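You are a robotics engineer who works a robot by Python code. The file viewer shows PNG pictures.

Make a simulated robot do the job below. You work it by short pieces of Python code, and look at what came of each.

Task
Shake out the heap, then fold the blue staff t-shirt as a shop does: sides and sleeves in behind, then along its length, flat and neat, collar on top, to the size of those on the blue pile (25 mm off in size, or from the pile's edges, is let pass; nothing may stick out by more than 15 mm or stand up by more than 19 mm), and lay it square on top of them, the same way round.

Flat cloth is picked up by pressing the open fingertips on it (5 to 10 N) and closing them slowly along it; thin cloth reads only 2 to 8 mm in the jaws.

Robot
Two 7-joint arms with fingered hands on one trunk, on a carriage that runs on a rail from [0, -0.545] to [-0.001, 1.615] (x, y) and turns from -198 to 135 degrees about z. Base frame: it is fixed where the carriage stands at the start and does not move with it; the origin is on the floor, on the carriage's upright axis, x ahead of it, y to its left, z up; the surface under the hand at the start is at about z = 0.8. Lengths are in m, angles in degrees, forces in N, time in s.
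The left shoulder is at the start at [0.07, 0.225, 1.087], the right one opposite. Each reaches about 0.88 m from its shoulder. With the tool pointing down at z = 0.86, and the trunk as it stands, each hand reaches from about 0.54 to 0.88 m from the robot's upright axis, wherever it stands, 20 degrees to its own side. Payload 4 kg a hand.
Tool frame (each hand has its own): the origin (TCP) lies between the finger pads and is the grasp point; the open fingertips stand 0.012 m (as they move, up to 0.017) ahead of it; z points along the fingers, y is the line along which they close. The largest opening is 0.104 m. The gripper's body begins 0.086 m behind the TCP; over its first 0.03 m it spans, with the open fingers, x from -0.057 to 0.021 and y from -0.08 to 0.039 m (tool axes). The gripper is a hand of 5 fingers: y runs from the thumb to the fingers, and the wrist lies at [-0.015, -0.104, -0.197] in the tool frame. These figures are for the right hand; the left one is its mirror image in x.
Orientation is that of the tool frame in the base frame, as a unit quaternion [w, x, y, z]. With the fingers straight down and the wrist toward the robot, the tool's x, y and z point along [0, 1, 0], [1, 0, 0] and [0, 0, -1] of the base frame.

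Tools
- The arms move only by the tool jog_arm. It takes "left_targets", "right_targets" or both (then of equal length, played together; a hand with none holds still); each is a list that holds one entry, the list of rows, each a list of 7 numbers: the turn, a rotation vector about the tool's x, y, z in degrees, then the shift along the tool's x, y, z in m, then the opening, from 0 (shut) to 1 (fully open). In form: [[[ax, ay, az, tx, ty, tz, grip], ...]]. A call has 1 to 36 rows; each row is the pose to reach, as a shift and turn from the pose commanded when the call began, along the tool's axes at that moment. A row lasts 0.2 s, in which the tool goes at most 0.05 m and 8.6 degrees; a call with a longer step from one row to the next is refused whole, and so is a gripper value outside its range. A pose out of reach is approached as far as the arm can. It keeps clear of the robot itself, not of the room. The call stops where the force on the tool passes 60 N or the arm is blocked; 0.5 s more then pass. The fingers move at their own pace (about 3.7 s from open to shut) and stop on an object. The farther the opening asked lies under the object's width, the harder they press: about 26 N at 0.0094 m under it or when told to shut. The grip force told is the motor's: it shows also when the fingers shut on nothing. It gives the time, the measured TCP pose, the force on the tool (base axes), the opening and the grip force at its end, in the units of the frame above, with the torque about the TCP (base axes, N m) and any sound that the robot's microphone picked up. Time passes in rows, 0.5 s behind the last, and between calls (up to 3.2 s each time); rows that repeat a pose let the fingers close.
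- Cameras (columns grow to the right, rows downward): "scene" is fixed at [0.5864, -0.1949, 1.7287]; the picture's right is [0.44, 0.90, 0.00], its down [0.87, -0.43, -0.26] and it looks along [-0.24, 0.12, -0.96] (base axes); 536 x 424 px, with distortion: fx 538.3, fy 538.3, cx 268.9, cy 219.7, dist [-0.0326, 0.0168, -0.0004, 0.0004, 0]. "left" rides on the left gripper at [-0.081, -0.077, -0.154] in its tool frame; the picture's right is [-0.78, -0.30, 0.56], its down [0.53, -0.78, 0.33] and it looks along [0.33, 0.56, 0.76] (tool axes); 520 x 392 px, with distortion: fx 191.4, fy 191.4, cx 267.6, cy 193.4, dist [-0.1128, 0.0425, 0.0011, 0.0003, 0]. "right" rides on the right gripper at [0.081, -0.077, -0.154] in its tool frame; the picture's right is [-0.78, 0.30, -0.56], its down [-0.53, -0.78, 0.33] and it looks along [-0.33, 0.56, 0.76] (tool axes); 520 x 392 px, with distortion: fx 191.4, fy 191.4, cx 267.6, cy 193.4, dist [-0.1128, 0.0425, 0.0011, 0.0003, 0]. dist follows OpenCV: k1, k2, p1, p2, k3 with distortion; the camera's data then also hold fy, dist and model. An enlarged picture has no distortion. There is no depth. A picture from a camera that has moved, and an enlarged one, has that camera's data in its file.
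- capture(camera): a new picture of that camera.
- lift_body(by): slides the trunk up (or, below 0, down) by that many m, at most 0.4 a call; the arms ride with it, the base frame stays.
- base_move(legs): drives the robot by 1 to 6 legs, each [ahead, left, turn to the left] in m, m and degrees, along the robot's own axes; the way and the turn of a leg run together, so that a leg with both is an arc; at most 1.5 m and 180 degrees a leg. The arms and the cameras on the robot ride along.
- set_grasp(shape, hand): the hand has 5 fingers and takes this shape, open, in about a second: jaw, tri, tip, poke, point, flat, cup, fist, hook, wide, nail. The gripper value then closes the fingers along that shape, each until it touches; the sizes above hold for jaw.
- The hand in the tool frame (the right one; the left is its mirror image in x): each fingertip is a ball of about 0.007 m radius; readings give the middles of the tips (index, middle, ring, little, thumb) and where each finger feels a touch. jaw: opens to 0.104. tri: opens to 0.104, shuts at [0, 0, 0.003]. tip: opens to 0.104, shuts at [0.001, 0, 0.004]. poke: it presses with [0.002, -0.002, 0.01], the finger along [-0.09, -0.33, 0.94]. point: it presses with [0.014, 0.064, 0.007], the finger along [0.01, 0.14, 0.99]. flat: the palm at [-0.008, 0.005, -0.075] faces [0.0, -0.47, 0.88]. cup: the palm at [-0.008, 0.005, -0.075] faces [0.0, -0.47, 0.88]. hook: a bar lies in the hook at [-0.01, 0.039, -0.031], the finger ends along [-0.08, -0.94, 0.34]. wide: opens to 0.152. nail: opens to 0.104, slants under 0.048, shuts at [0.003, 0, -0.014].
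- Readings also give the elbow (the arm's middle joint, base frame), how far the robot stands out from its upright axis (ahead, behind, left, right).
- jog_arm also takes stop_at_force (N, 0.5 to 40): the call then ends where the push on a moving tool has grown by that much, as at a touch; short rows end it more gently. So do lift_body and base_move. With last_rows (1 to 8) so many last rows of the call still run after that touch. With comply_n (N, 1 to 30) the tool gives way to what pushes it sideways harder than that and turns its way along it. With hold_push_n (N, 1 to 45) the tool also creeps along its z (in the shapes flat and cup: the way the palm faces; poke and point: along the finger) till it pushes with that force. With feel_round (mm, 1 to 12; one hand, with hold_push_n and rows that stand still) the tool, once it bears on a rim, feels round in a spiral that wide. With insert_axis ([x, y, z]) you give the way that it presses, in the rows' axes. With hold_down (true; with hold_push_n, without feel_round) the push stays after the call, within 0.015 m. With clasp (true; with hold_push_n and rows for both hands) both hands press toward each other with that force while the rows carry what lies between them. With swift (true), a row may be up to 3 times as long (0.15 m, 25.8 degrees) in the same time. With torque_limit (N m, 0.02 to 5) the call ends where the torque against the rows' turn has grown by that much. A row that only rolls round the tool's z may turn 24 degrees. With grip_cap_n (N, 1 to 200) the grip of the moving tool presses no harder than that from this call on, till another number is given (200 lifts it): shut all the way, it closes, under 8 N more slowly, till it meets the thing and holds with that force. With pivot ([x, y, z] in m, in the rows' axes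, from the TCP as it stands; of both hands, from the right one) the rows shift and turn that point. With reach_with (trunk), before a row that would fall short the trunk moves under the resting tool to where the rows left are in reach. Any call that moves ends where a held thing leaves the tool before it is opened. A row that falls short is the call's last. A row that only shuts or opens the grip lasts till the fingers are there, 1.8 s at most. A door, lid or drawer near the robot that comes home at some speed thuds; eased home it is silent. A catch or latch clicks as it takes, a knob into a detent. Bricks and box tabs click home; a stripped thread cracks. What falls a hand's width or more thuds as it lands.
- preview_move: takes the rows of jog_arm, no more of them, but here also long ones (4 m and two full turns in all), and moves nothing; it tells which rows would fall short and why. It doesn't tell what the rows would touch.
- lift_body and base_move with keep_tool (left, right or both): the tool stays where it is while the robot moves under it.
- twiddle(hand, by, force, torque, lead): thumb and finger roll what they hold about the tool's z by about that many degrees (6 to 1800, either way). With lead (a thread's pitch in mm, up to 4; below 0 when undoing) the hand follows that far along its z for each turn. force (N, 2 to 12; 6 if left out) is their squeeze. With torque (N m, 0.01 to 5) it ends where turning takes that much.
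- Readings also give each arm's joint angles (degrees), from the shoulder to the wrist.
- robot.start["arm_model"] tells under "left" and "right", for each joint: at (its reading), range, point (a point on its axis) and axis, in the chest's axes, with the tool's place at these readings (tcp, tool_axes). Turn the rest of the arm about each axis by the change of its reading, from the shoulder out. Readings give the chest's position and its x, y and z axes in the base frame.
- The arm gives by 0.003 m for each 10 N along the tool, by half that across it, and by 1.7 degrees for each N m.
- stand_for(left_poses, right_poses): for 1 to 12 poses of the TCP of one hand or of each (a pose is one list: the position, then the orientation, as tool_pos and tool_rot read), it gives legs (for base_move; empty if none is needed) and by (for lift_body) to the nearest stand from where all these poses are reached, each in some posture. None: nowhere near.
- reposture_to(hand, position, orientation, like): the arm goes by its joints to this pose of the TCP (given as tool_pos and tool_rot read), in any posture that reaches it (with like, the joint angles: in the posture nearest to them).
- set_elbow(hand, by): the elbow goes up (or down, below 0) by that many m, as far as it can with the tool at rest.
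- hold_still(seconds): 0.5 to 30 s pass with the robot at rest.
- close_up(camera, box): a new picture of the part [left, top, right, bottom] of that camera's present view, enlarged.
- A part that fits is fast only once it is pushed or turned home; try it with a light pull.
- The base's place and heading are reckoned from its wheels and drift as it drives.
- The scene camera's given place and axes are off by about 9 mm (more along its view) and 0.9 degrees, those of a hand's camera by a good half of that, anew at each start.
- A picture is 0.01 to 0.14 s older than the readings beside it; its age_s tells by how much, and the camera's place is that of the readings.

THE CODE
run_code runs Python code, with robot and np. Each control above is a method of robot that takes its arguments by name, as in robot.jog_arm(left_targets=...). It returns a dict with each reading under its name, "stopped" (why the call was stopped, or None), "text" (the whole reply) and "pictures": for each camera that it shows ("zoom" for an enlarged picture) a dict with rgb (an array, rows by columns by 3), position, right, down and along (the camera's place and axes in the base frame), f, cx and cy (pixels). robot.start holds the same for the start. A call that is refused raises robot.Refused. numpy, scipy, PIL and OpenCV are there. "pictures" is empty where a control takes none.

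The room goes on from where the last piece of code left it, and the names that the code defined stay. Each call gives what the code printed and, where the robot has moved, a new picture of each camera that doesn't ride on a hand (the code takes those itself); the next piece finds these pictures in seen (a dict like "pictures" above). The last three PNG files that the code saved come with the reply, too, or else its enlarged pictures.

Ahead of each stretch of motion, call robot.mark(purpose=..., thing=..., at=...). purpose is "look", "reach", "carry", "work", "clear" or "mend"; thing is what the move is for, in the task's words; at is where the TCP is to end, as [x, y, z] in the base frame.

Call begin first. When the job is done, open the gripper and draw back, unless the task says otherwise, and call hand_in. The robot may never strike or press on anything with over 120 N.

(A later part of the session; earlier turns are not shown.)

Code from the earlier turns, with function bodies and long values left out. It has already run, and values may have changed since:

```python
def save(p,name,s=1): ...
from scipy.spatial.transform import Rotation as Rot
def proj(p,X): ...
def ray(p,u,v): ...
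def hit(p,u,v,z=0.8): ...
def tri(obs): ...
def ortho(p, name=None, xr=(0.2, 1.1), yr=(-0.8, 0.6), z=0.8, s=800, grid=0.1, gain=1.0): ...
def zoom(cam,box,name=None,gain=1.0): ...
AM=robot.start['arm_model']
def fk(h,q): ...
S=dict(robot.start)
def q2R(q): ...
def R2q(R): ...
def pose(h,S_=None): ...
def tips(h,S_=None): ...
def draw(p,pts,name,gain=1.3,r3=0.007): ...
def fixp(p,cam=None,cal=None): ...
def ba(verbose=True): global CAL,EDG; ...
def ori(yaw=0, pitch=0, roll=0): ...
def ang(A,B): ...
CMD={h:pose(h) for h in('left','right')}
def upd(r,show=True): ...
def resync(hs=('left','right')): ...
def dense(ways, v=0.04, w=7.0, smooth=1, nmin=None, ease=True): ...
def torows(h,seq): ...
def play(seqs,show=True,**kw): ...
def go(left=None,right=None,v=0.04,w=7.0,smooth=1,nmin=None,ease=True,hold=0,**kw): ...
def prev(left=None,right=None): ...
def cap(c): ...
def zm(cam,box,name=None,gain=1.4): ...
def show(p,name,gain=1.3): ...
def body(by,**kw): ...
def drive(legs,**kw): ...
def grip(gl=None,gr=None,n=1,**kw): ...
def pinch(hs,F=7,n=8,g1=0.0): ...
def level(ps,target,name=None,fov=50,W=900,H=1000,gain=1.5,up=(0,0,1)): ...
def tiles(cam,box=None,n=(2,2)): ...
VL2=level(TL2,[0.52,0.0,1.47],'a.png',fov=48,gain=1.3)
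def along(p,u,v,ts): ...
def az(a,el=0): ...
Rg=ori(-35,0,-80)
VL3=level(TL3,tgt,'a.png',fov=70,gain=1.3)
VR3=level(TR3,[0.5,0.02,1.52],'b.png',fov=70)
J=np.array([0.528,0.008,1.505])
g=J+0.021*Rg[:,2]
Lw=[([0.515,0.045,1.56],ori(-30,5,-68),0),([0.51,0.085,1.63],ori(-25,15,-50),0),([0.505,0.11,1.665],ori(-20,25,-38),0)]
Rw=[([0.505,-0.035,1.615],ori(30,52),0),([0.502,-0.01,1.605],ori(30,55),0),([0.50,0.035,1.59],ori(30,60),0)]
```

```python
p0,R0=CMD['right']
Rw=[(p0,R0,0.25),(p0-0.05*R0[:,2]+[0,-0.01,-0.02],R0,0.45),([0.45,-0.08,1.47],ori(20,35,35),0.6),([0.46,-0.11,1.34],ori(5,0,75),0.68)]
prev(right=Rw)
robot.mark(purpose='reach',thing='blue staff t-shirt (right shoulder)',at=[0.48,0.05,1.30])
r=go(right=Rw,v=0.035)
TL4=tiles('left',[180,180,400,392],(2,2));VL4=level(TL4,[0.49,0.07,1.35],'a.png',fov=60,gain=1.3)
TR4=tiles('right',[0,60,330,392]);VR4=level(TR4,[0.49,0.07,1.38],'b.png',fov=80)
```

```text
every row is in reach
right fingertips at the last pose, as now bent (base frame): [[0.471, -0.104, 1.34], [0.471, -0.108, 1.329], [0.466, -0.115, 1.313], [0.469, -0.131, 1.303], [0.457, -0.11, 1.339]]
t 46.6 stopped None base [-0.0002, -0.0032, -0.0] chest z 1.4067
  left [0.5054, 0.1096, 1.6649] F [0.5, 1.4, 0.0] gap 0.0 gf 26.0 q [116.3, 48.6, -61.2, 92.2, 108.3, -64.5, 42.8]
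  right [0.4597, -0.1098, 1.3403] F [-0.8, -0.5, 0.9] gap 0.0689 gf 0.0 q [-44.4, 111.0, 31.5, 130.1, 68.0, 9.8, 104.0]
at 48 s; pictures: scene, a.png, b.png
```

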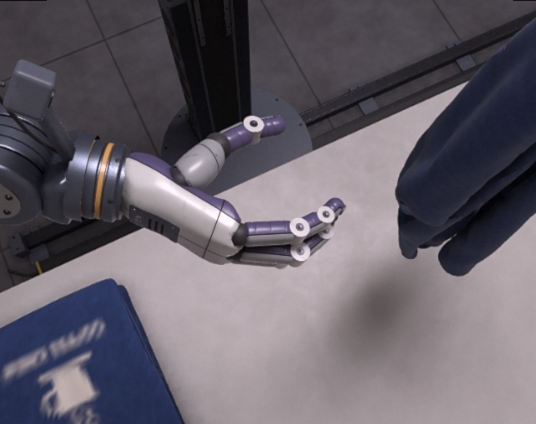

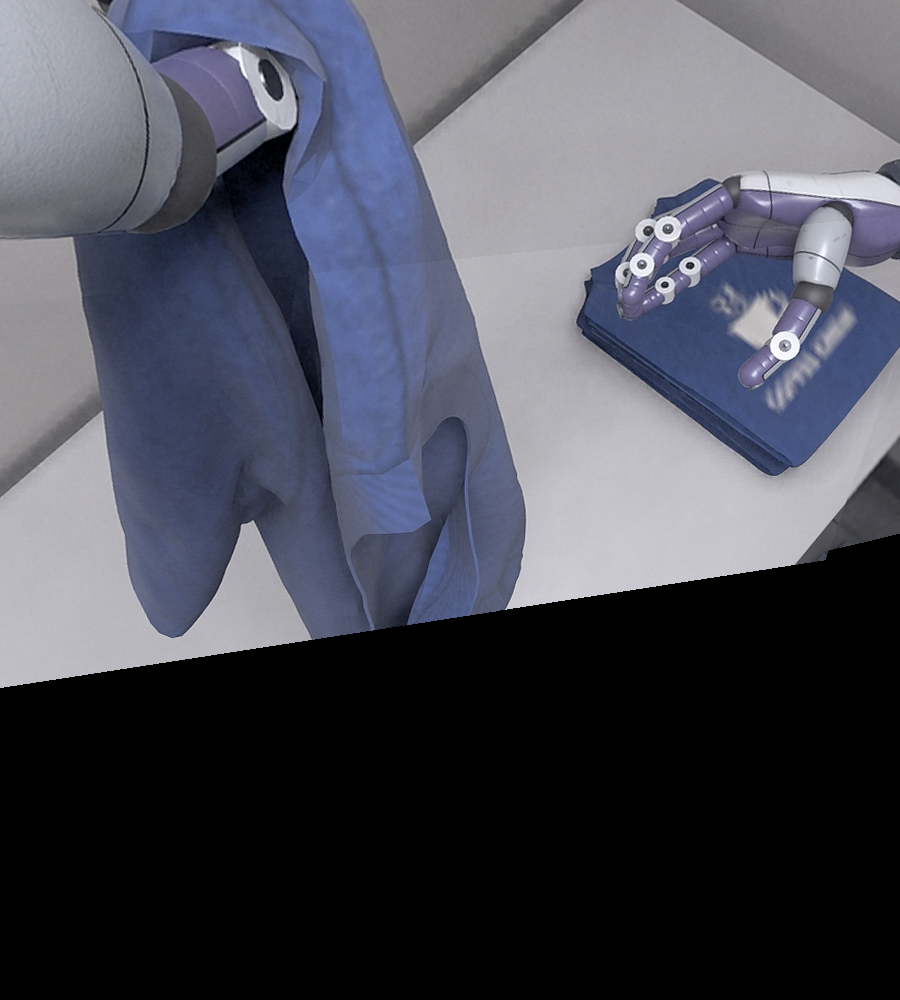

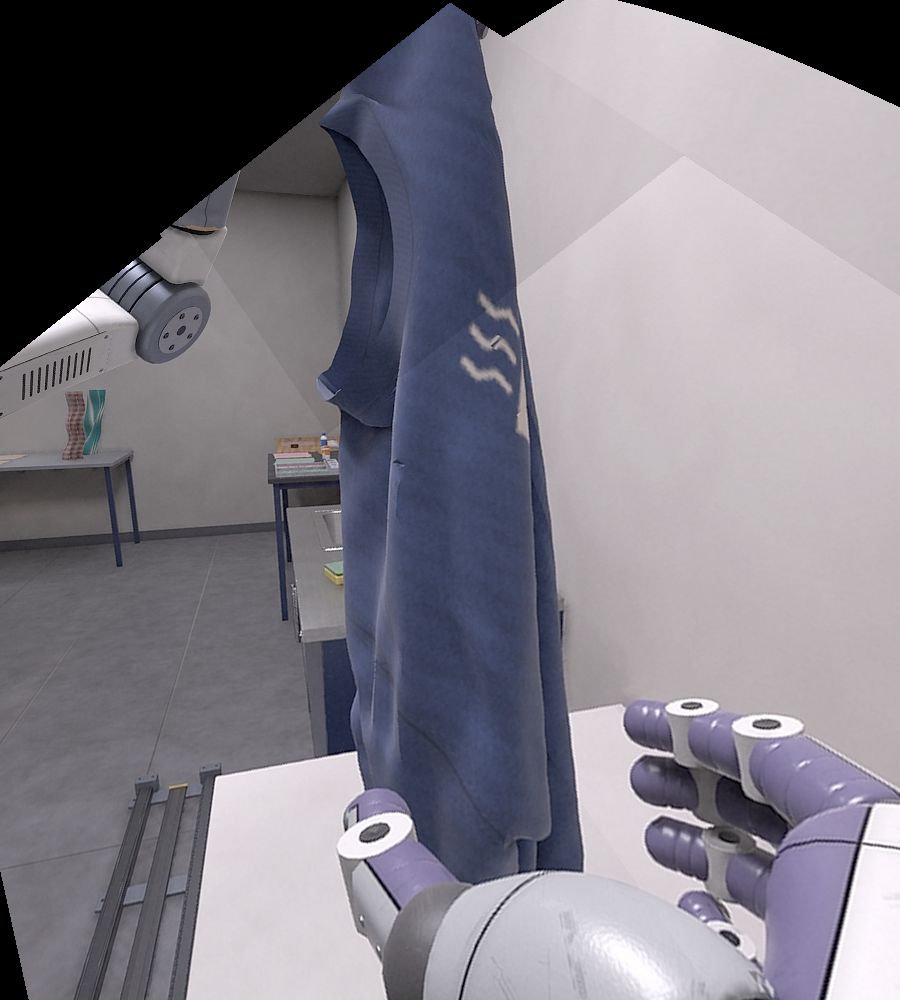

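```python
Rg=ori(-25,0,80); print(Rg.round(2))
Lw=[([0.60,0.12,1.665],ori(25,25,-38),0)]
Rw=[([0.505,-0.045,1.32],Rg,0.68)]
prev(left=Lw,right=Rw+[])
robot.mark(purpose='reach',thing='blue staff t-shirt (right shoulder)',at=[0.57,0.07,1.29])
r=go(left=Lw,right=Rw,v=0.015,w=4)
TL4=tiles('left',[180,180,400,392],(2,2));VL4=level(TL4,[0.58,0.08,1.35],'a.png',fov=60,gain=1.3)
TR4=tiles('right',[40,90,330,392]);VR4=level(TR4,[0.58,0.08,1.35],'b.png',fov=70)
zs=zm('scene',[380,100,536,380],'c.png',1.9)
```

```text
[[ 0.07  0.91  0.42]
 [ 0.16 -0.42  0.89]
 [ 0.98  0.   -0.17]]
every row is in reach
left fingertips at the last pose, as now bent (base frame): [[0.608, 0.114, 1.667], [0.603, 0.128, 1.657], [0.597, 0.142, 1.65], [0.591, 0.161, 1.65], [0.596, 0.114, 1.659]]
right fingertips at the last pose, as now bent (base frame): [[0.544, -0.058, 1.326], [0.543, -0.061, 1.309], [0.541, -0.066, 1.293], [0.532, -0.079, 1.281], [0.467, -0.024, 1.32]]
t 51.1 stopped None base [-0.0002, -0.0032, -0.0] chest z 1.4074
  left [0.6001, 0.1197, 1.6652] F [0.7, 0.7, -0.8] gap 0.0 gf 25.9 q [128.7, 38.3, -79.3, 93.1, 67.7, -76.8, 87.3]
  right [0.5046, -0.0454, 1.3203] F [-0.6, -0.7, 1.1] gap 0.0689 gf 0.0 q [-57.0, 141.7, 37.0, 139.1, 163.7, 64.1, 33.5]
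at 53 s; pictures: scene, a.png, b.png, c.png
```

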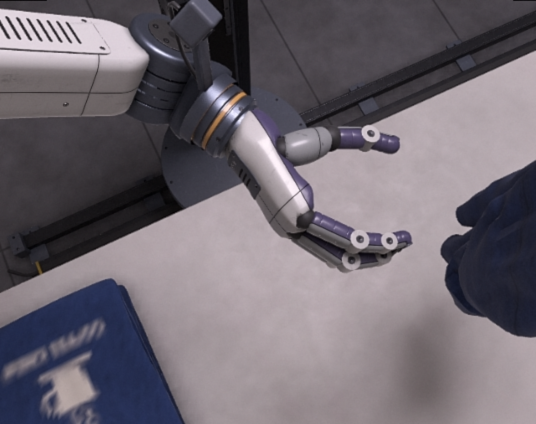

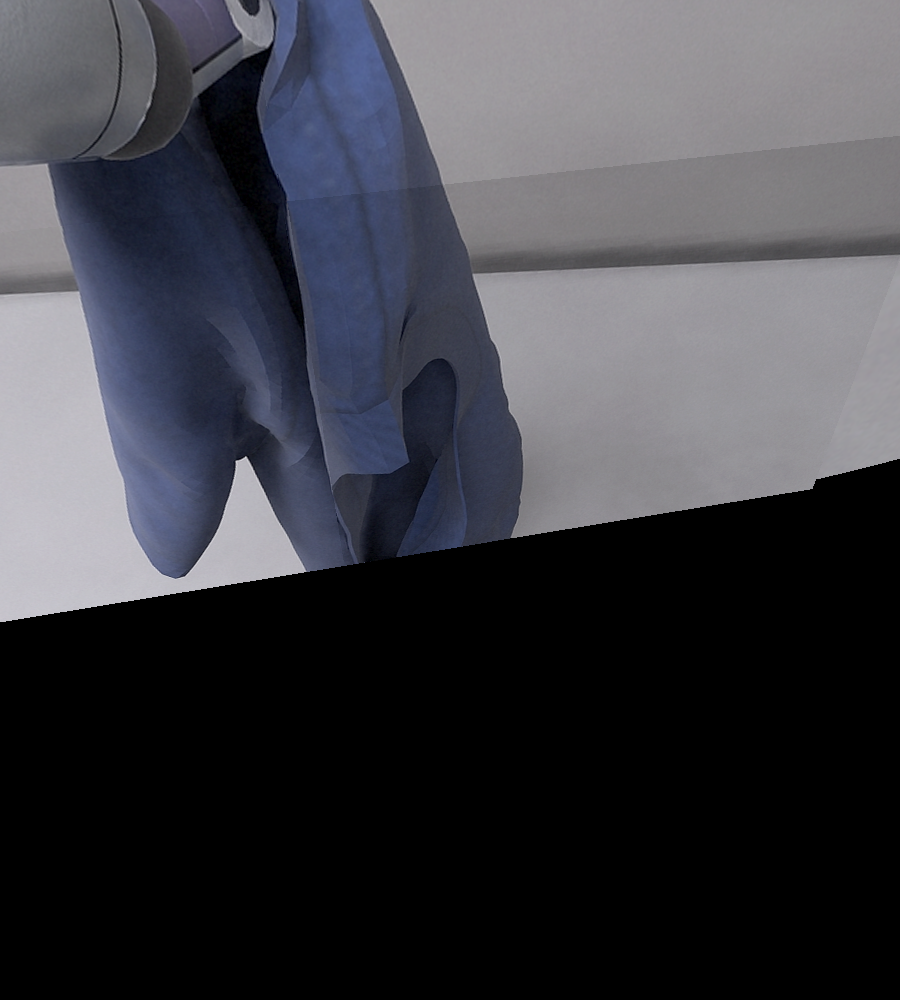

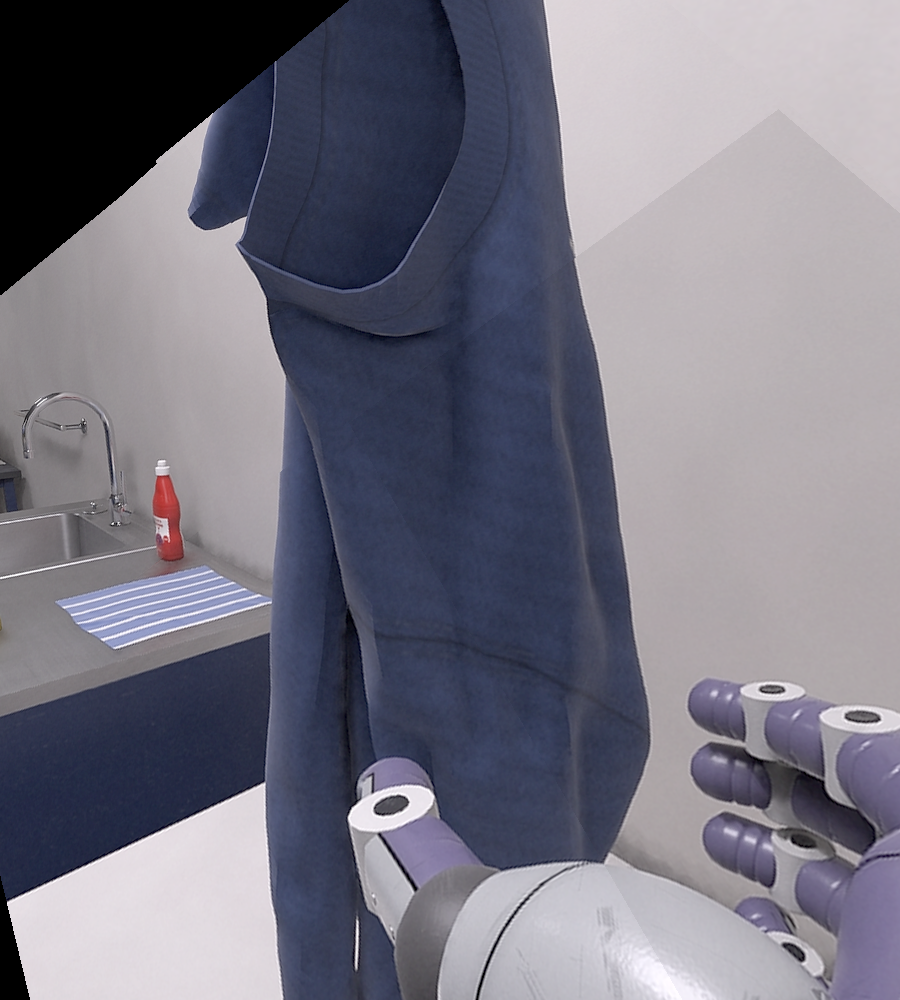

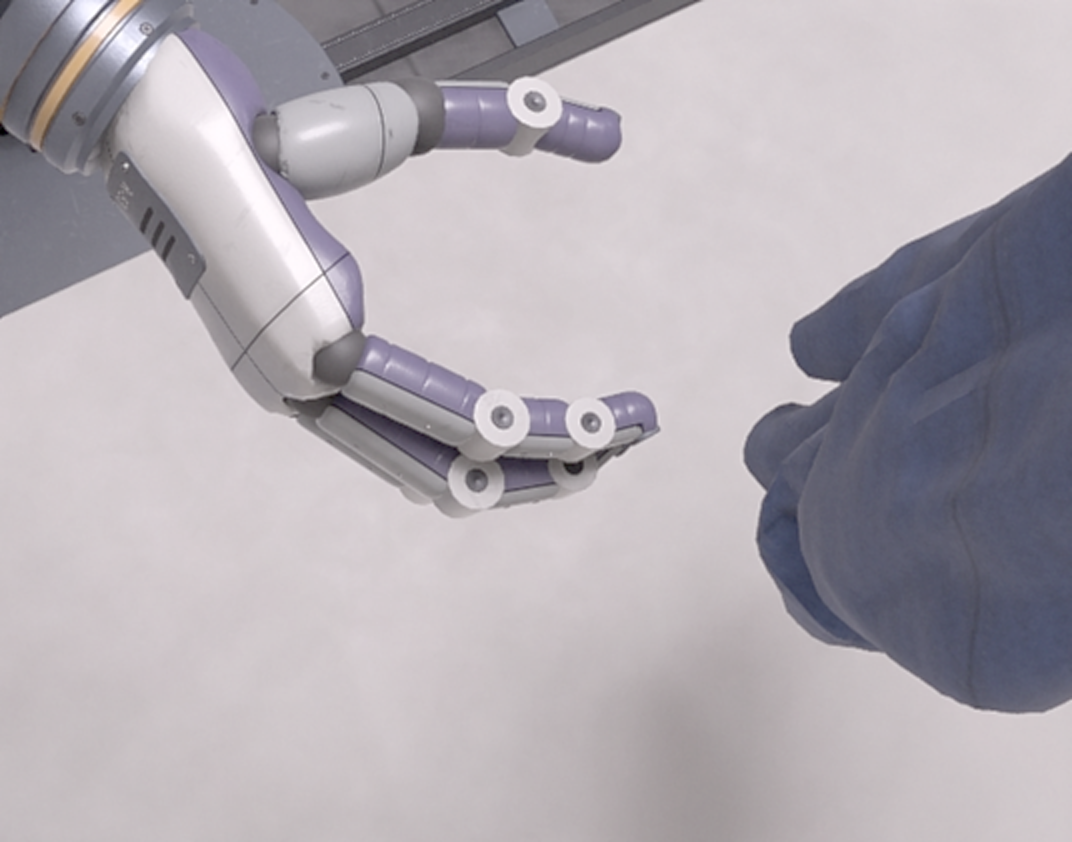

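```python
def inbox(p,X,m=40):
    uv=proj(p,np.array(X)); return [max(0,uv[0]-m),max(0,uv[1]-m*0.75),min(p['rgb'].shape[1],uv[0]+m),min(p['rgb'].shape[0],uv[1]+m*0.75)]
Xg=along(VR4,360,580,[0.3])[0]
zq=zm('right',inbox(TR4[0],Xg,55)); VR5=level(TR4+[zq],Xg,'a.png',fov=28,gain=1.9)
zs=zm('scene',[460,170,536,340],'c.png',1.9)
for u,v in[(375,633),(455,643),(580,693),(648,733)]:
    print([(X.round(3).tolist(),(2*proj(zs,X)).round(0).tolist()) for X in along(VR4,u,v,[0.27,0.29,0.31,0.33])])
print(tri([(VR4,242,243),(VL4,385,600)]))
```

```text
[([0.529, 0.065, 1.31], [870.0, -9.0]), ([0.54, 0.08, 1.302], [952.0, 24.0]), ([0.55, 0.095, 1.294], [1030.0, 56.0]), ([0.561, 0.11, 1.286], [1107.0, 87.0])]
[([0.55, 0.045, 1.306], [831.0, 149.0]), ([0.563, 0.058, 1.298], [910.0, 192.0]), ([0.575, 0.072, 1.29], [988.0, 233.0]), ([0.588, 0.085, 1.281], [1063.0, 273.0])]
[([0.576, 0.006, 1.292], [689.0, 385.0]), ([0.59, 0.017, 1.283], [759.0, 441.0]), ([0.604, 0.027, 1.274], [828.0, 496.0]), ([0.618, 0.037, 1.264], [895.0, 549.0])]
[([0.584, -0.017, 1.283], [586.0, 495.0]), ([0.599, -0.008, 1.273], [650.0, 557.0]), ([0.614, 0.0, 1.263], [712.0, 616.0]), ([0.629, 0.009, 1.253], [773.0, 675.0])]
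(array([0.51130788, 0.11028294, 1.44941503]), [np.float64(0.0023837935188224094), np.float64(0.0023837935188224424)])
at 53 s; pictures: a.png, c.png
```

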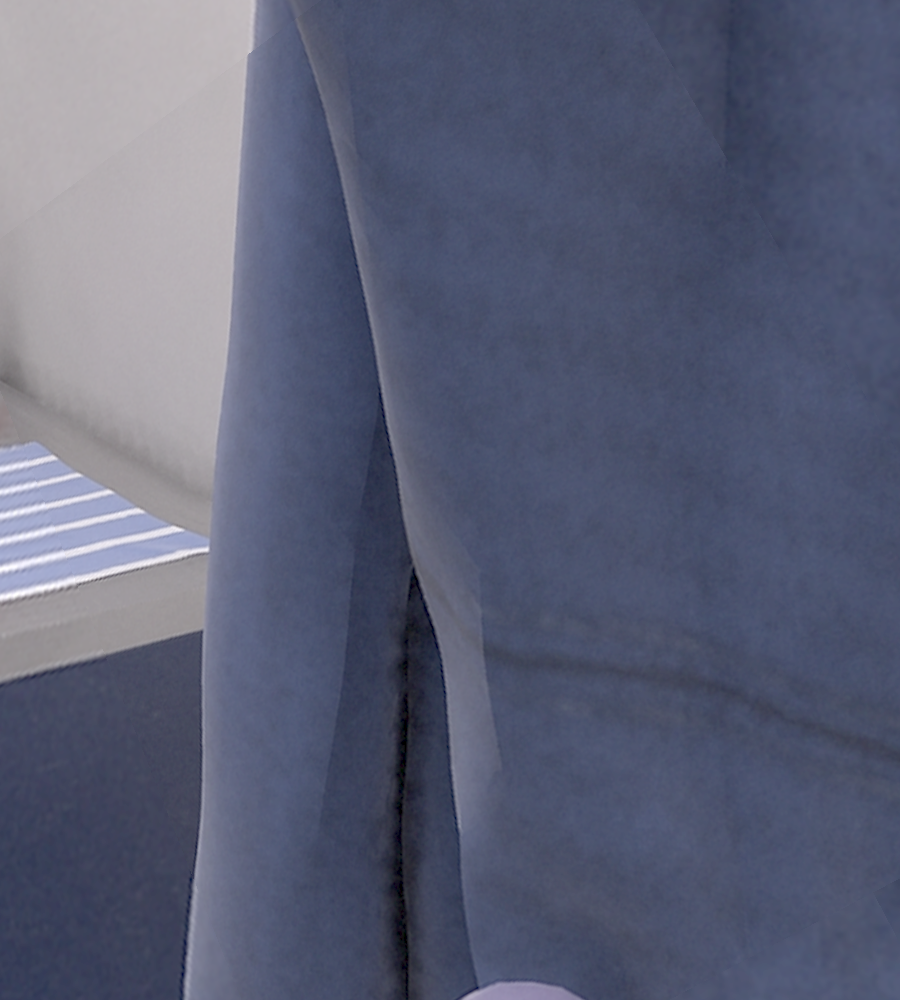

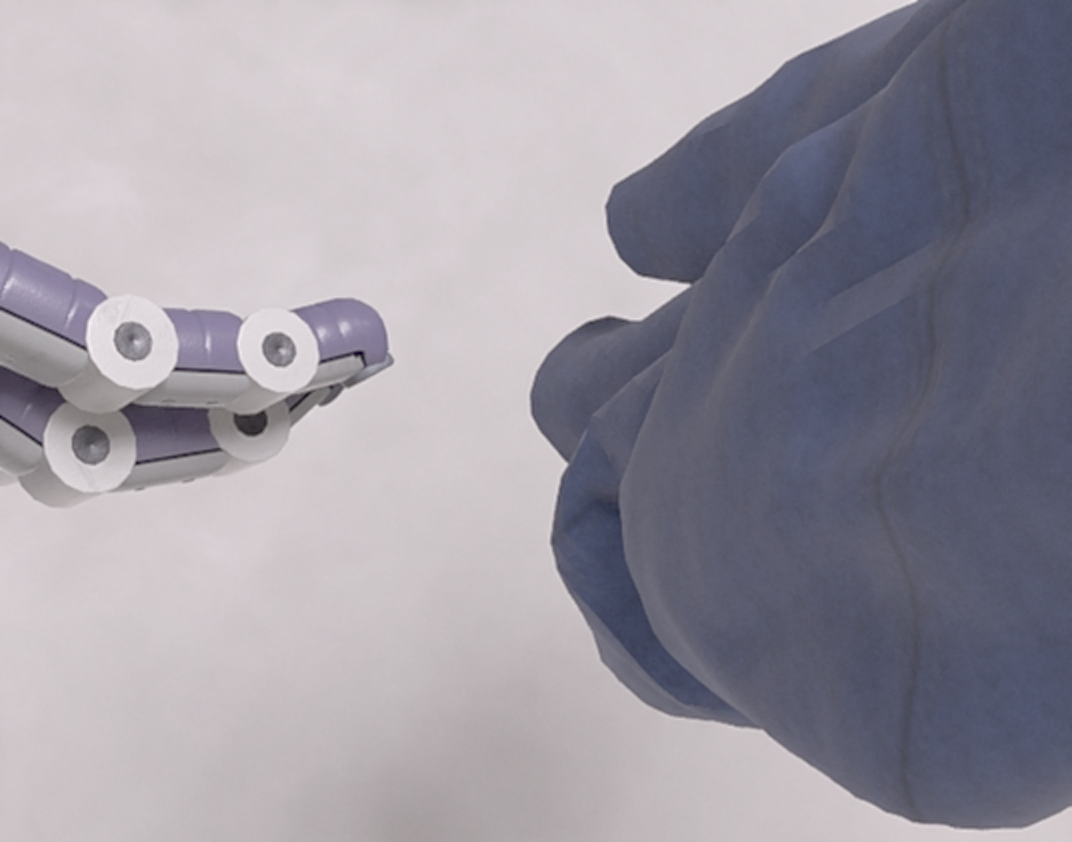

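```python
print(S['right_elbow'],S['left_elbow'])
for yaw in(-45,-55,-65,-75):
    Rg=ori(yaw,0,80); g=np.array([0.565,0.078,1.31]); print(yaw)
    prev(right=[(g-0.08*Rg[:,2],Rg,0.68),(g,Rg,0.68)])
for yaw in(45,60,75):
    print('L',yaw);prev(left=[([0.60,0.12,1.665],ori(yaw,25,-38),0)])
```

```text
[0.3091, -0.427, 1.543] [0.286, 0.42, 1.585]
-45
right hand would fall short: row 1, 2, 3 (row 1: joint 2, 5 at its end (1 is at the shoulder); short by 0.036 m and 11.0 degrees; another posture of the arm reaches the last pose; with reach_with the robot looks for a place from which the rows are in reach)
right fingertips at the last pose, as now bent (base frame): [[0.598, 0.052, 1.316], [0.596, 0.05, 1.299], [0.591, 0.046, 1.283], [0.579, 0.036, 1.271], [0.536, 0.111, 1.31]]
-55
right hand would fall short: row 1, 2, 3, 4 (row 1: joint 2, 5 at its end (1 is at the shoulder); short by 0.027 m and 10.0 degrees; another posture of the arm reaches the last pose; with reach_with the robot looks for a place from which the rows are in reach)
right fingertips at the last pose, as now bent (base frame): [[0.593, 0.047, 1.316], [0.59, 0.045, 1.299], [0.585, 0.041, 1.283], [0.572, 0.034, 1.271], [0.542, 0.115, 1.31]]
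-65
right hand would fall short: row 1, 2, 3, 4 (row 1: joint 2, 5 at its end (1 is at the shoulder); short by 0.029 m and 13.0 degrees; another posture of the arm reaches the last pose; with reach_with the robot looks for a place from which the rows are in reach)
right fingertips at the last pose, as now bent (base frame): [[0.587, 0.042, 1.316], [0.584, 0.041, 1.299], [0.579, 0.038, 1.283], [0.564, 0.034, 1.271], [0.549, 0.118, 1.31]]
-75
right hand would fall short: row 1, 2, 3, 4, 5 (row 1: joint 2, 5 at its end (1 is at the shoulder); short by 0.025 m and 11.0 degrees; another posture of the arm reaches the last pose; with reach_with the robot looks for a place from which the rows are in reach)
right fingertips at the last pose, as now bent (base frame): [[0.58, 0.039, 1.316], [0.577, 0.038, 1.299], [0.572, 0.037, 1.283], [0.556, 0.035, 1.271], [0.556, 0.12, 1.31]]
L 45
every row is in reach
left fingertips at the last pose, as now bent (base frame): [[0.609, 0.117, 1.667], [0.6, 0.129, 1.657], [0.59, 0.14, 1.65], [0.577, 0.155, 1.651], [0.598, 0.115, 1.659]]
L 60
every row is in reach
left fingertips at the last pose, as now bent (base frame): [[0.61, 0.119, 1.667], [0.598, 0.128, 1.657], [0.585, 0.137, 1.65], [0.569, 0.148, 1.651], [0.6, 0.114, 1.659]]
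L 75
every row is in reach
left fingertips at the last pose, as now bent (base frame): [[0.609, 0.122, 1.667], [0.596, 0.127, 1.657], [0.581, 0.132, 1.65], [0.562, 0.139, 1.651], [0.601, 0.114, 1.659]]
at 53 s; pictures: scene
```

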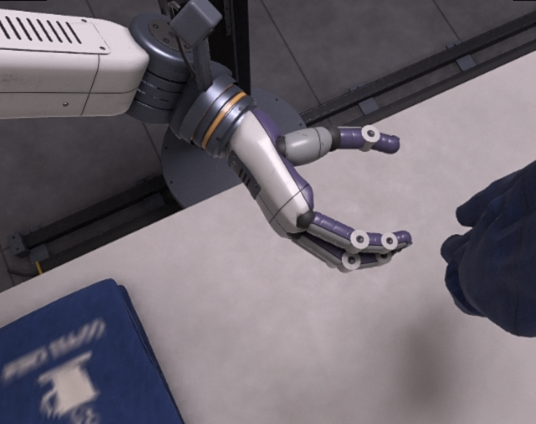

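```python
def _prep(h):
    m=AM[h]; A=np.array(m['axis'],float);A/=np.linalg.norm(A,axis=1)[:,None]
    return A,np.array(m['point'],float),np.array(m['at'],float),np.array(m['tcp']),Rot.from_matrix(np.array(m['tool_axes']).T).as_matrix(),np.array(m['range'],float)
MP={h:_prep(h) for h in AM if h in('left','right')}
def rod(a,t):
    K=np.array([[0,-a[2],a[1]],[a[2],0,-a[0]],[-a[1],a[0],0]]); return np.eye(3)+np.sin(t)*K+(1-np.cos(t))*K@K
def fkj(h,q):
    A,Pt,at,tcp,Rt,rg=MP[h]; R=np.eye(3);t=np.zeros(3);ax=[];pt=[]
    for i in range(7):
        ax.append(R@A[i]);pt.append(R@Pt[i]+t)
        Ri=rod(A[i],np.radians(q[i]-at[i])); t=R@(Pt[i]-Ri@Pt[i])+t; R=R@Ri
    p=R@tcp+t; ax=np.array(ax);pt=np.array(pt)
    return p,R@Rt,np.vstack([np.cross(ax,p-pt).T,ax.T]),pt
def chest(base=None):
    if base is None: return np.array(S['chest position']),np.array(S['chest axes']).T
    y,th,z=base; return np.array([0,y,z]),Rot.from_euler('z',th,degrees=True).as_matrix()
def ik1(h,p,R,q0,base=None,it=80,center=0.0):
    c,C=chest(base); pc=C.T@(np.array(p)-c); Rc=C.T@R; rg=MP[h][5]; q=np.array(q0,float)
    for k in range(it):
        a,B,Jm,pt=fkj(h,q); e=np.concatenate([pc-a,0.2*Rot.from_matrix(Rc@B.T).as_rotvec()]); Jm=Jm*np.array([1,1,1,.2,.2,.2])[:,None]
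        if np.linalg.norm(e)<3e-4 and (center==0 or k>it//2): break
        Ji=Jm.T@np.linalg.inv(Jm@Jm.T+1e-4*np.eye(6)); dq=Ji@e
        if center and k<it//2:
            x=(q-rg.mean(1))/(rg[:,1]-rg[:,0])*2; dq+=(np.eye(7)-Ji@Jm)@(-center*x**5)
        dq=np.degrees(dq); dq*=min(1,15/(abs(dq).max()+1e-9)); q=np.clip(q+dq,rg[:,0],rg[:,1])
    mg=np.minimum(q-rg[:,0],rg[:,1]-q).min()
    return q,np.linalg.norm(e),mg,C@pt[3]+c
def iks(h,p,R,base=None,n=30,seed=0,top=6):
    rg=MP[h][5]; rs=np.random.RandomState(seed); out=[]
    for i in range(n):
        q,e,mg,el=ik1(h,p,R,rs.uniform(rg[:,0],rg[:,1])*0.7+0.3*rg.mean(1),base,center=0.3)
        if e<1e-3 and not any(abs(q-o[0]).max()<15 for o in out): out.append((q,mg,el))
    out.sort(key=lambda o:-o[1]); return out[:top]
def piks(*a,**k):
    o=iks(*a,**k)
    for q,mg,el in o: print('   ',q.round(0),'margin',round(mg),'elbow',el.round(2))
    if not o: print('    none')
    return o
print('now');piks('right',*pose('right'))
for yaw in(-25,-40,-60):
    print(yaw);piks('right',[0.565,0.078,1.31],ori(yaw,0,80))
print('hold');piks('right',[0.55,-0.19,1.6],ori(0,40,20));piks('left',[0.55,0.19,1.6],ori(0,40,-20))
```

```text
now
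    [ 13.  13. -17. 139.  16. -64.  91.] margin 5 elbow [ 0.17 -0.29  1.09]
    [ 37.  46. -48. 139.   5. -56. 138.] margin 5 elbow [ 0.23 -0.46  1.22]
    [ 114.   46. -132.  139.  -14.  -61. -158.] margin 5 elbow [ 0.3  -0.46  1.49]
    [  12.   10.  -16.  139. -163.   65.  -93.] margin 1 elbow [ 0.16 -0.28  1.08]
-25
    [ 26.   3. -36. 119.  -2. -59. 103.] margin 25 elbow [ 0.24 -0.23  1.11]
    [ 113.   17. -130.  119.   -3.  -65. -147.] margin 17 elbow [ 0.38 -0.31  1.53]
    [ 78.  30. -92. 119.  -5. -63. 172.] margin 0 elbow [ 0.37 -0.38  1.35]
-40
    [ 25.  -3. -43. 119. -26. -68. 115.] margin 20 elbow [ 0.23 -0.2   1.11]
    [ 115.    6. -128.  119.   13.  -83. -145.] margin 19 elbow [ 0.38 -0.25  1.54]
    [ 27.  -1. -44. 119. 154.  69. -63.] margin 10 elbow [ 0.24 -0.2   1.11]
    [ 119.    3. -132.  119. -164.   82.   41.] margin 0 elbow [ 0.37 -0.23  1.56]
-60
    [ 117.   -8. -127.  111.   38.  -98. -139.] margin 15 elbow [ 0.37 -0.16  1.55]
    [ 119.   -9. -128.  111. -141.   97.   43.] margin 14 elbow [ 0.37 -0.15  1.56]
    [ 27. -11. -50. 111. -52. -82. 127.] margin 12 elbow [ 0.23 -0.14  1.12]
    [ 26. -12. -50. 111. 128.  82. -54.] margin 11 elbow [ 0.23 -0.14  1.12]
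hold
    [ 95.  52. -42. 115.  60. -78.  56.] margin 29 elbow [ 0.29 -0.49  1.44]
    [ 120.   61.  -75.  115. -112.   62. -116.] margin 29 elbow [ 0.23 -0.51  1.5 ]
    [-13. 126.  47. 115.  76. -37.  75.] margin 21 elbow [ 0.13 -0.49  1.61]
    [ -13.  126.   47.  115. -104.   36. -105.] margin 21 elbow [ 0.13 -0.49  1.61]
    [ 82.  36. -19. 115.  49. -94.  44.] margin 21 elbow [ 0.35 -0.42  1.39]
    [ 95.  52. -42. 115.  60. -78.  55.] margin 29 elbow [0.29 0.48 1.44]
    [ 120.   61.  -75.  115. -112.   62. -116.] margin 29 elbow [0.22 0.51 1.5 ]
    [-13. 126.  47. 115.  76. -37.  74.] margin 21 elbow [0.13 0.49 1.61]
    [ -13.  126.   46.  115. -104.   36. -105.] margin 21 elbow [0.13 0.49 1.61]
    [ 82.  36. -19. 115.  49. -94.  44.] margin 21 elbow [0.35 0.42 1.39]
at 53 s; pictures: none, as the robot has not moved
```

```python
for yaw,roll,g in[(-25,80,[0.60,0.07,1.31]),(-35,80,[0.60,0.07,1.31]),(-35,80,[0.65,0.05,1.31]),(-45,80,[0.65,0.05,1.31]),(-35,60,[0.62,0.06,1.31]),(-45,60,[0.62,0.06,1.31])]:
    Rg=ori(yaw,0,roll); g=np.array(g); print(yaw,roll,g)
    prev(right=[(g-0.08*Rg[:,2],Rg,0.68),(g,Rg,0.68)])
    print(ik1('right',g,Rg,S['right_joint angles'],center=0.1))
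print(ik1('left',[0.62,0.11,1.665],ori(75,25,-38),S['left_joint angles'],center=0.1))
```

```text
-25 80 [0.6  0.07 1.31]
right hand would fall short: row 1, 2 (row 1: joint 2, 5 at its end (1 is at the shoulder); short by 0.05 m and 1.0 degrees; another posture of the arm reaches the last pose; with reach_with the robot looks for a place from which the rows are in reach)
right fingertips at the last pose, as now bent (base frame): [[0.64, 0.057, 1.316], [0.638, 0.054, 1.299], [0.636, 0.049, 1.283], [0.628, 0.036, 1.271], [0.562, 0.091, 1.31]]
(array([-66.        , 147.        ,  55.79186902, 116.97652202,
       164.        ,  60.92721819,  24.62044387]), np.float64(0.1386211873002496), np.float64(0.0), array([ 0.34351705, -0.3965459 ,  1.51671854]))
-35 80 [0.6  0.07 1.31]
right hand would fall short: row 1, 2 (row 1: joint 2, 5 at its end (1 is at the shoulder); short by 0.067 m and 9.0 degrees; another posture of the arm reaches the last pose; with reach_with the robot looks for a place from which the rows are in reach)
right fingertips at the last pose, as now bent (base frame): [[0.637, 0.05, 1.316], [0.635, 0.048, 1.299], [0.632, 0.043, 1.283], [0.621, 0.031, 1.271], [0.566, 0.097, 1.31]]
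(array([-66.        , 147.        ,  62.39390385, 122.22957015,
       164.        ,  79.79454402,  17.58126992]), np.float64(0.2214372786559415), np.float64(0.0), array([ 0.343299  , -0.39555778,  1.51878785]))
-35 80 [0.65 0.05 1.31]
right hand would fall short: row 1, 2, 3 (row 1: joint 2, 5 at its end (1 is at the shoulder); short by 0.049 m and 5.0 degrees; another posture of the arm reaches the last pose; with reach_with the robot looks for a place from which the rows are in reach)
right fingertips at the last pose, as now bent (base frame): [[0.687, 0.03, 1.316], [0.685, 0.027, 1.299], [0.682, 0.023, 1.283], [0.671, 0.011, 1.271], [0.616, 0.077, 1.31]]
(array([-66.        , 147.        ,  59.49271268, 113.09226255,
       164.        ,  68.23249689,  19.70093966]), np.float64(0.19527287694021117), np.float64(0.0), array([ 0.3434156 , -0.3959684 ,  1.51786952]))
-45 80 [0.65 0.05 1.31]
right hand would fall short: row 1, 2, 3 (row 1: joint 2, 5 at its end (1 is at the shoulder); short by 0.047 m and 10.0 degrees; another posture of the arm reaches the last pose; with reach_with the robot looks for a place from which the rows are in reach)
right fingertips at the last pose, as now bent (base frame): [[0.683, 0.024, 1.316], [0.681, 0.022, 1.299], [0.676, 0.017, 1.283], [0.664, 0.008, 1.271], [0.621, 0.082, 1.31]]
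(array([-66.        , 147.        ,  66.21479902, 118.3418746 ,
       164.        ,  88.22449726,  14.66572027]), np.float64(0.2837109293105829), np.float64(0.0), array([ 0.34309628, -0.39507535,  1.52001451]))
-35 60 [0.62 0.06 1.31]
right hand would fall short: row 1, 2, 3 (row 1: joint 2, 5 at its end (1 is at the shoulder); short by 0.048 m and 11.0 degrees; another posture of the arm reaches the last pose; with reach_with the robot looks for a place from which the rows are in reach)
right fingertips at the last pose, as now bent (base frame): [[0.658, 0.041, 1.314], [0.653, 0.034, 1.299], [0.646, 0.025, 1.286], [0.634, 0.011, 1.28], [0.586, 0.087, 1.309]]
(array([-66.        , 147.        ,  75.37689201, 128.38993371,
       164.        ,  84.661996  ,  -9.51912744]), np.float64(0.32740156664918646), np.float64(0.0), array([ 0.34238825, -0.39420028,  1.52300451]))
-45 60 [0.62 0.06 1.31]
right hand would fall short: row 1, 2, 3, 4 (row 1: joint 2, 5 at its end (1 is at the shoulder); short by 0.032 m and 10.0 degrees; another posture of the arm reaches the last pose; with reach_with the robot looks for a place from which the rows are in reach)
right fingertips at the last pose, as now bent (base frame): [[0.654, 0.035, 1.314], [0.648, 0.029, 1.299], [0.64, 0.021, 1.286], [0.625, 0.009, 1.28], [0.591, 0.092, 1.309]]
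(array([-66.        , 147.        ,  81.55303622, 134.2180557 ,
       164.        , 107.29413011,  -6.89689184]), np.float64(0.40639004003595464), np.float64(0.0), array([ 0.3417414 , -0.39384322,  1.52502913]))
(array([ 140.19405308,    8.66989543, -103.05070241,   69.89854648,
         63.39917657, -108.16197233,  117.57083781]), np.float64(1.0175435936420599e-07), np.float64(6.8380276655953764), array([0.29082123, 0.25674896, 1.66490183]))
at 53 s; pictures: scene
```

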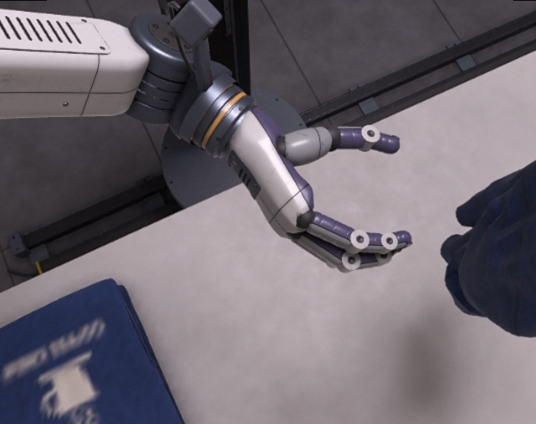

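```python
Rg=ori(-48,0,80); pg=np.array([0.525,-0.045,1.325])
o=piks('right',pg,Rg)
q1,e,mg,el=ik1('right',pg,Rg,[22,5,-38,130,-25,-70,115]); print(q1.round(0),e,mg,el)
q0=np.array(S['right_joint angles']); c,C=chest()
for t in np.linspace(0,1,11):
    p,R,_,pt=fkj('right',q0+(q1-q0)*t); print((C@p+c).round(2),'wrist',(C@pt[5]+c).round(2),'elbow',(C@pt[3]+c).round(2))
```

```text
[ 15.   2. -31. 137. -24. -74. 105.] margin 7 elbow [ 0.18 -0.23  1.08]
    [ 18.   6. -34. 137. 156.  76. -70.] margin 7 elbow [ 0.19 -0.25  1.09]
    [ 61.  36. -76. 137. -11. -93. 160.] margin 7 elbow [ 0.32 -0.41  1.27]
    [ 118.   23. -132.  137.   10.  -94. -146.] margin 7 elbow [ 0.36 -0.34  1.55]
[ 19.   8. -35. 137. -24. -77. 113.] 1.6098318581969928e-05 6.5090674605608285 [ 0.19608983 -0.26330783  1.09313645]
[ 0.5  -0.04  1.32] wrist [ 0.33 -0.18  1.34] elbow [ 0.31 -0.43  1.54]
[ 0.49 -0.08  1.36] wrist [ 0.33 -0.24  1.35] elbow [ 0.25 -0.49  1.54]
[ 0.47 -0.11  1.37] wrist [ 0.33 -0.29  1.36] elbow [ 0.18 -0.53  1.51]
[ 0.44 -0.14  1.35] wrist [ 0.32 -0.32  1.35] elbow [ 0.13 -0.56  1.46]
[ 0.42 -0.15  1.32] wrist [ 0.3  -0.34  1.33] elbow [ 0.08 -0.57  1.39]
[ 0.42 -0.15  1.28] wrist [ 0.3  -0.34  1.3 ] elbow [ 0.06 -0.55  1.32]
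[ 0.43 -0.14  1.24] wrist [ 0.3  -0.31  1.28] elbow [ 0.06 -0.52  1.24]
[ 0.46 -0.12  1.22] wrist [ 0.3  -0.27  1.27] elbow [ 0.07 -0.48  1.18]
[ 0.49 -0.09  1.23] wrist [ 0.31 -0.22  1.28] elbow [ 0.11 -0.41  1.13]
[ 0.52 -0.07  1.26] wrist [ 0.32 -0.16  1.3 ] elbow [ 0.15 -0.34  1.1 ]
[ 0.52 -0.05  1.33] wrist [ 0.31 -0.1   1.34] elbow [ 0.2  -0.26  1.09]
at 53 s; pictures: none, as the robot has not moved
```

```python
pg=np.array([0.53,-0.045,1.325])
robot.mark(purpose='reach',thing='blue staff t-shirt (right shoulder)',at=list(pg))
r=robot.reposture_to(hand='right',position=list(pg),orientation=R2q(Rg),like=list(q1)); upd(r); CMD['right']=pose('right')
r=go(left=[([0.63,0.095,1.665],ori(58,25,-38),0)],v=0.015,w=4,hold=3)
TL4=tiles('left',[180,180,400,392],(2,2));VL4=level(TL4,[0.61,0.05,1.35],'a.png',fov=60,gain=1.3)
TR4=tiles('right',[40,90,330,392]);VR4=level(TR4,[0.60,0.03,1.35],'b.png',fov=70,gain=1.7)
zs=zm('scene',[400,200,536,400],'c.png',1.9)
```

```text
t 58.5 stopped None base [-0.0002, -0.0032, -0.0] chest z 1.4069
  left [0.6, 0.1196, 1.6649] F [0.7, 0.7, -0.8] gap 0.0 gf 26.1 q [128.9, 38.5, -79.7, 93.3, 67.8, -76.2, 88.0]
  right [0.5301, -0.0448, 1.3253] F [-0.4, -0.8, 0.6] gap 0.0692 gf 0.1 q [68.5, 37.8, -82.7, 136.7, -8.4, -93.0, 166.3]
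t 61.4 stopped None base [-0.0002, -0.0032, -0.0] chest z 1.4073
  left [0.6305, 0.0951, 1.6646] F [0.0, 0.2, -1.6] gap 0.0 gf 26.3 q [133.8, 16.7, -90.4, 77.9, 56.3, -100.5, 108.9]
  right [0.5302, -0.0446, 1.325] F [-0.8, -0.2, 0.6] gap 0.0692 gf 0.2 q [68.4, 37.8, -82.7, 136.7, -8.4, -93.0, 166.3]
at 62 s; pictures: scene, a.png, b.png, c.png
```

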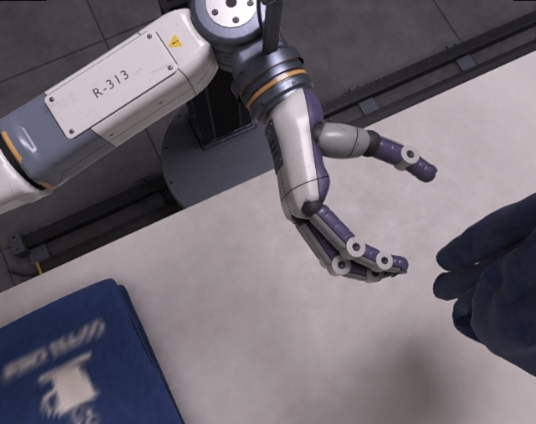

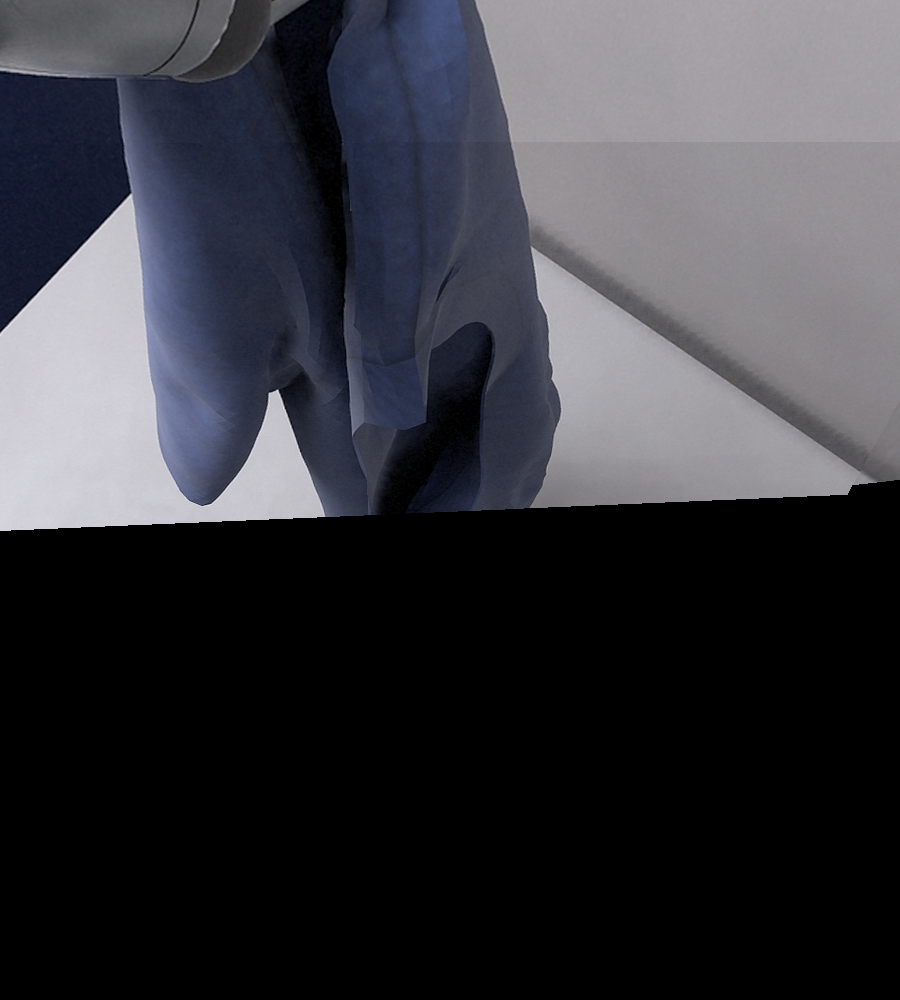

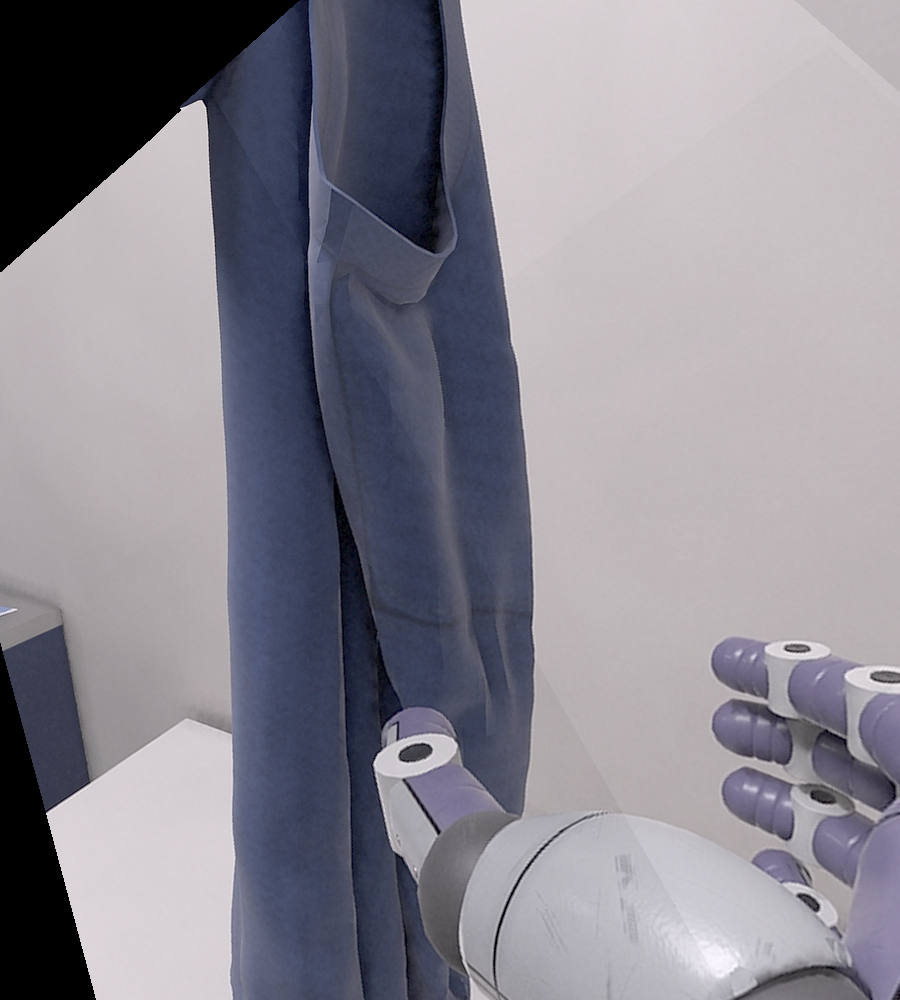

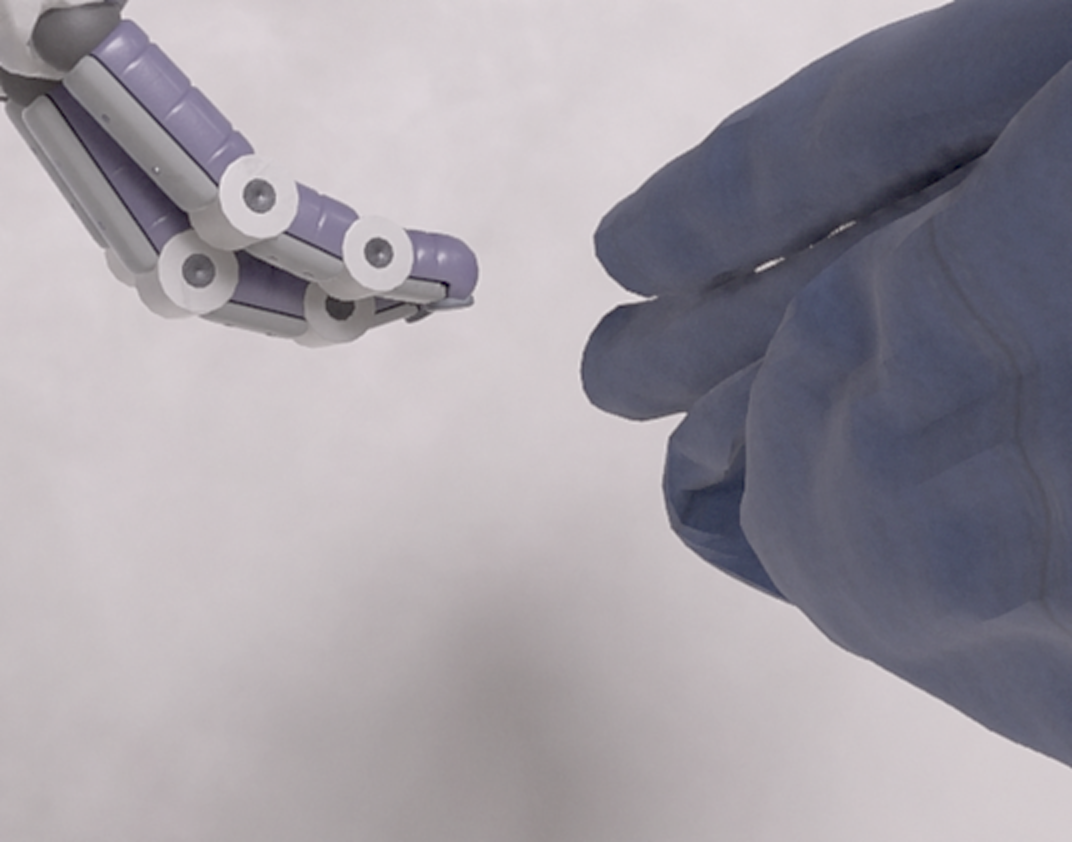

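```python
print('index pred',2*proj(zs,tips('right')[0]))
print('junction',tri([(VR4,372,603),(zs,935/2,218/2)]))
print('seam2',tri([(VR4,447,622),(zs,1018/2,370/2)]))
print('seam3',tri([(VR4,472,612),(zs,1020/2,440/2)]))
for X in along(VR4,229,600,np.arange(0.27,0.38,0.015)): print('backfold left sil',X.round(3),(2*proj(zs,X)).round(0))
for X in along(VR4,338,600,np.arange(0.27,0.38,0.015)): print('backfold right sil',X.round(3),(2*proj(zs,X)).round(0))
for u,v in [(850,40),(900,185),(990,150)]:
    print([hit(zs,u/2,v/2,z).round(3) for z in(1.3,1.25,1.2,1.1)])
print(VR4['position'],CMD['right'][0])
```

```text
index pred [434.74874599 274.9125811 ]
junction (array([0.5920342 , 0.04670208, 1.30385621]), [np.float64(0.012003387930214268), np.float64(0.01200338793021435)])
seam2 (array([0.63096015, 0.04505015, 1.28355648]), [np.float64(0.0022804881467786715), np.float64(0.002280488146778591)])
seam3 (array([0.64329647, 0.03812364, 1.28395403]), [np.float64(0.003225303873060691), np.float64(0.003225303873060618)])
backfold left sil [0.556 0.096 1.315] [1110.  -91.]
backfold left sil [0.566 0.106 1.309] [1160.  -62.]
backfold left sil [0.575 0.116 1.303] [1208.  -33.]
backfold left sil [0.585 0.126 1.297] [1255.   -5.]
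backfold left sil [0.594 0.136 1.291] [1302.   23.]
backfold left sil [0.604 0.146 1.285] [1347.   50.]
backfold left sil [0.614 0.155 1.279] [1392.   77.]
backfold left sil [0.623 0.165 1.273] [1435.  103.]
backfold right sil [0.58  0.066 1.312] [1046.   75.]
backfold right sil [0.591 0.075 1.305] [1093.  113.]
backfold right sil [0.602 0.083 1.299] [1139.  150.]
backfold right sil [0.613 0.091 1.293] [1184.  186.]
backfold right sil [0.624 0.099 1.287] [1228.  221.]
backfold right sil [0.635 0.107 1.28 ] [1272.  255.]
backfold right sil [0.646 0.115 1.274] [1315.  289.]
backfold right sil [0.657 0.124 1.268] [1357.  323.]
[array([0.556, 0.041, 1.3  ]), array([0.552, 0.068, 1.25 ]), array([0.549, 0.095, 1.2  ]), array([0.543, 0.149, 1.1  ])]
[array([0.587, 0.033, 1.3  ]), array([0.587, 0.059, 1.25 ]), array([0.587, 0.086, 1.2  ]), array([0.588, 0.138, 1.1  ])]
[array([0.589, 0.054, 1.3  ]), array([0.589, 0.083, 1.25 ]), array([0.589, 0.111, 1.2  ]), array([0.59 , 0.169, 1.1  ])]
[ 0.38391955 -0.08051425  1.42433273] [ 0.5301 -0.0448  1.3253]
at 62 s; pictures: none, as the robot has not moved
```

```python
Xg=np.array([0.60,0.045,1.31])
pr=cap('right'); zq=zm('right',inbox(pr,Xg,70)); VR5=level([pr,zq],[0.60,0.03,1.35],'b.png',fov=70,gain=1.7)
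zs=zm('scene',[400,200,536,400],'c.png',1.9)
VR6=level([pr,zq],Xg,'a.png',fov=35,gain=1.9)
```

```text
at 62 s; pictures: b.png, c.png, a.png
```

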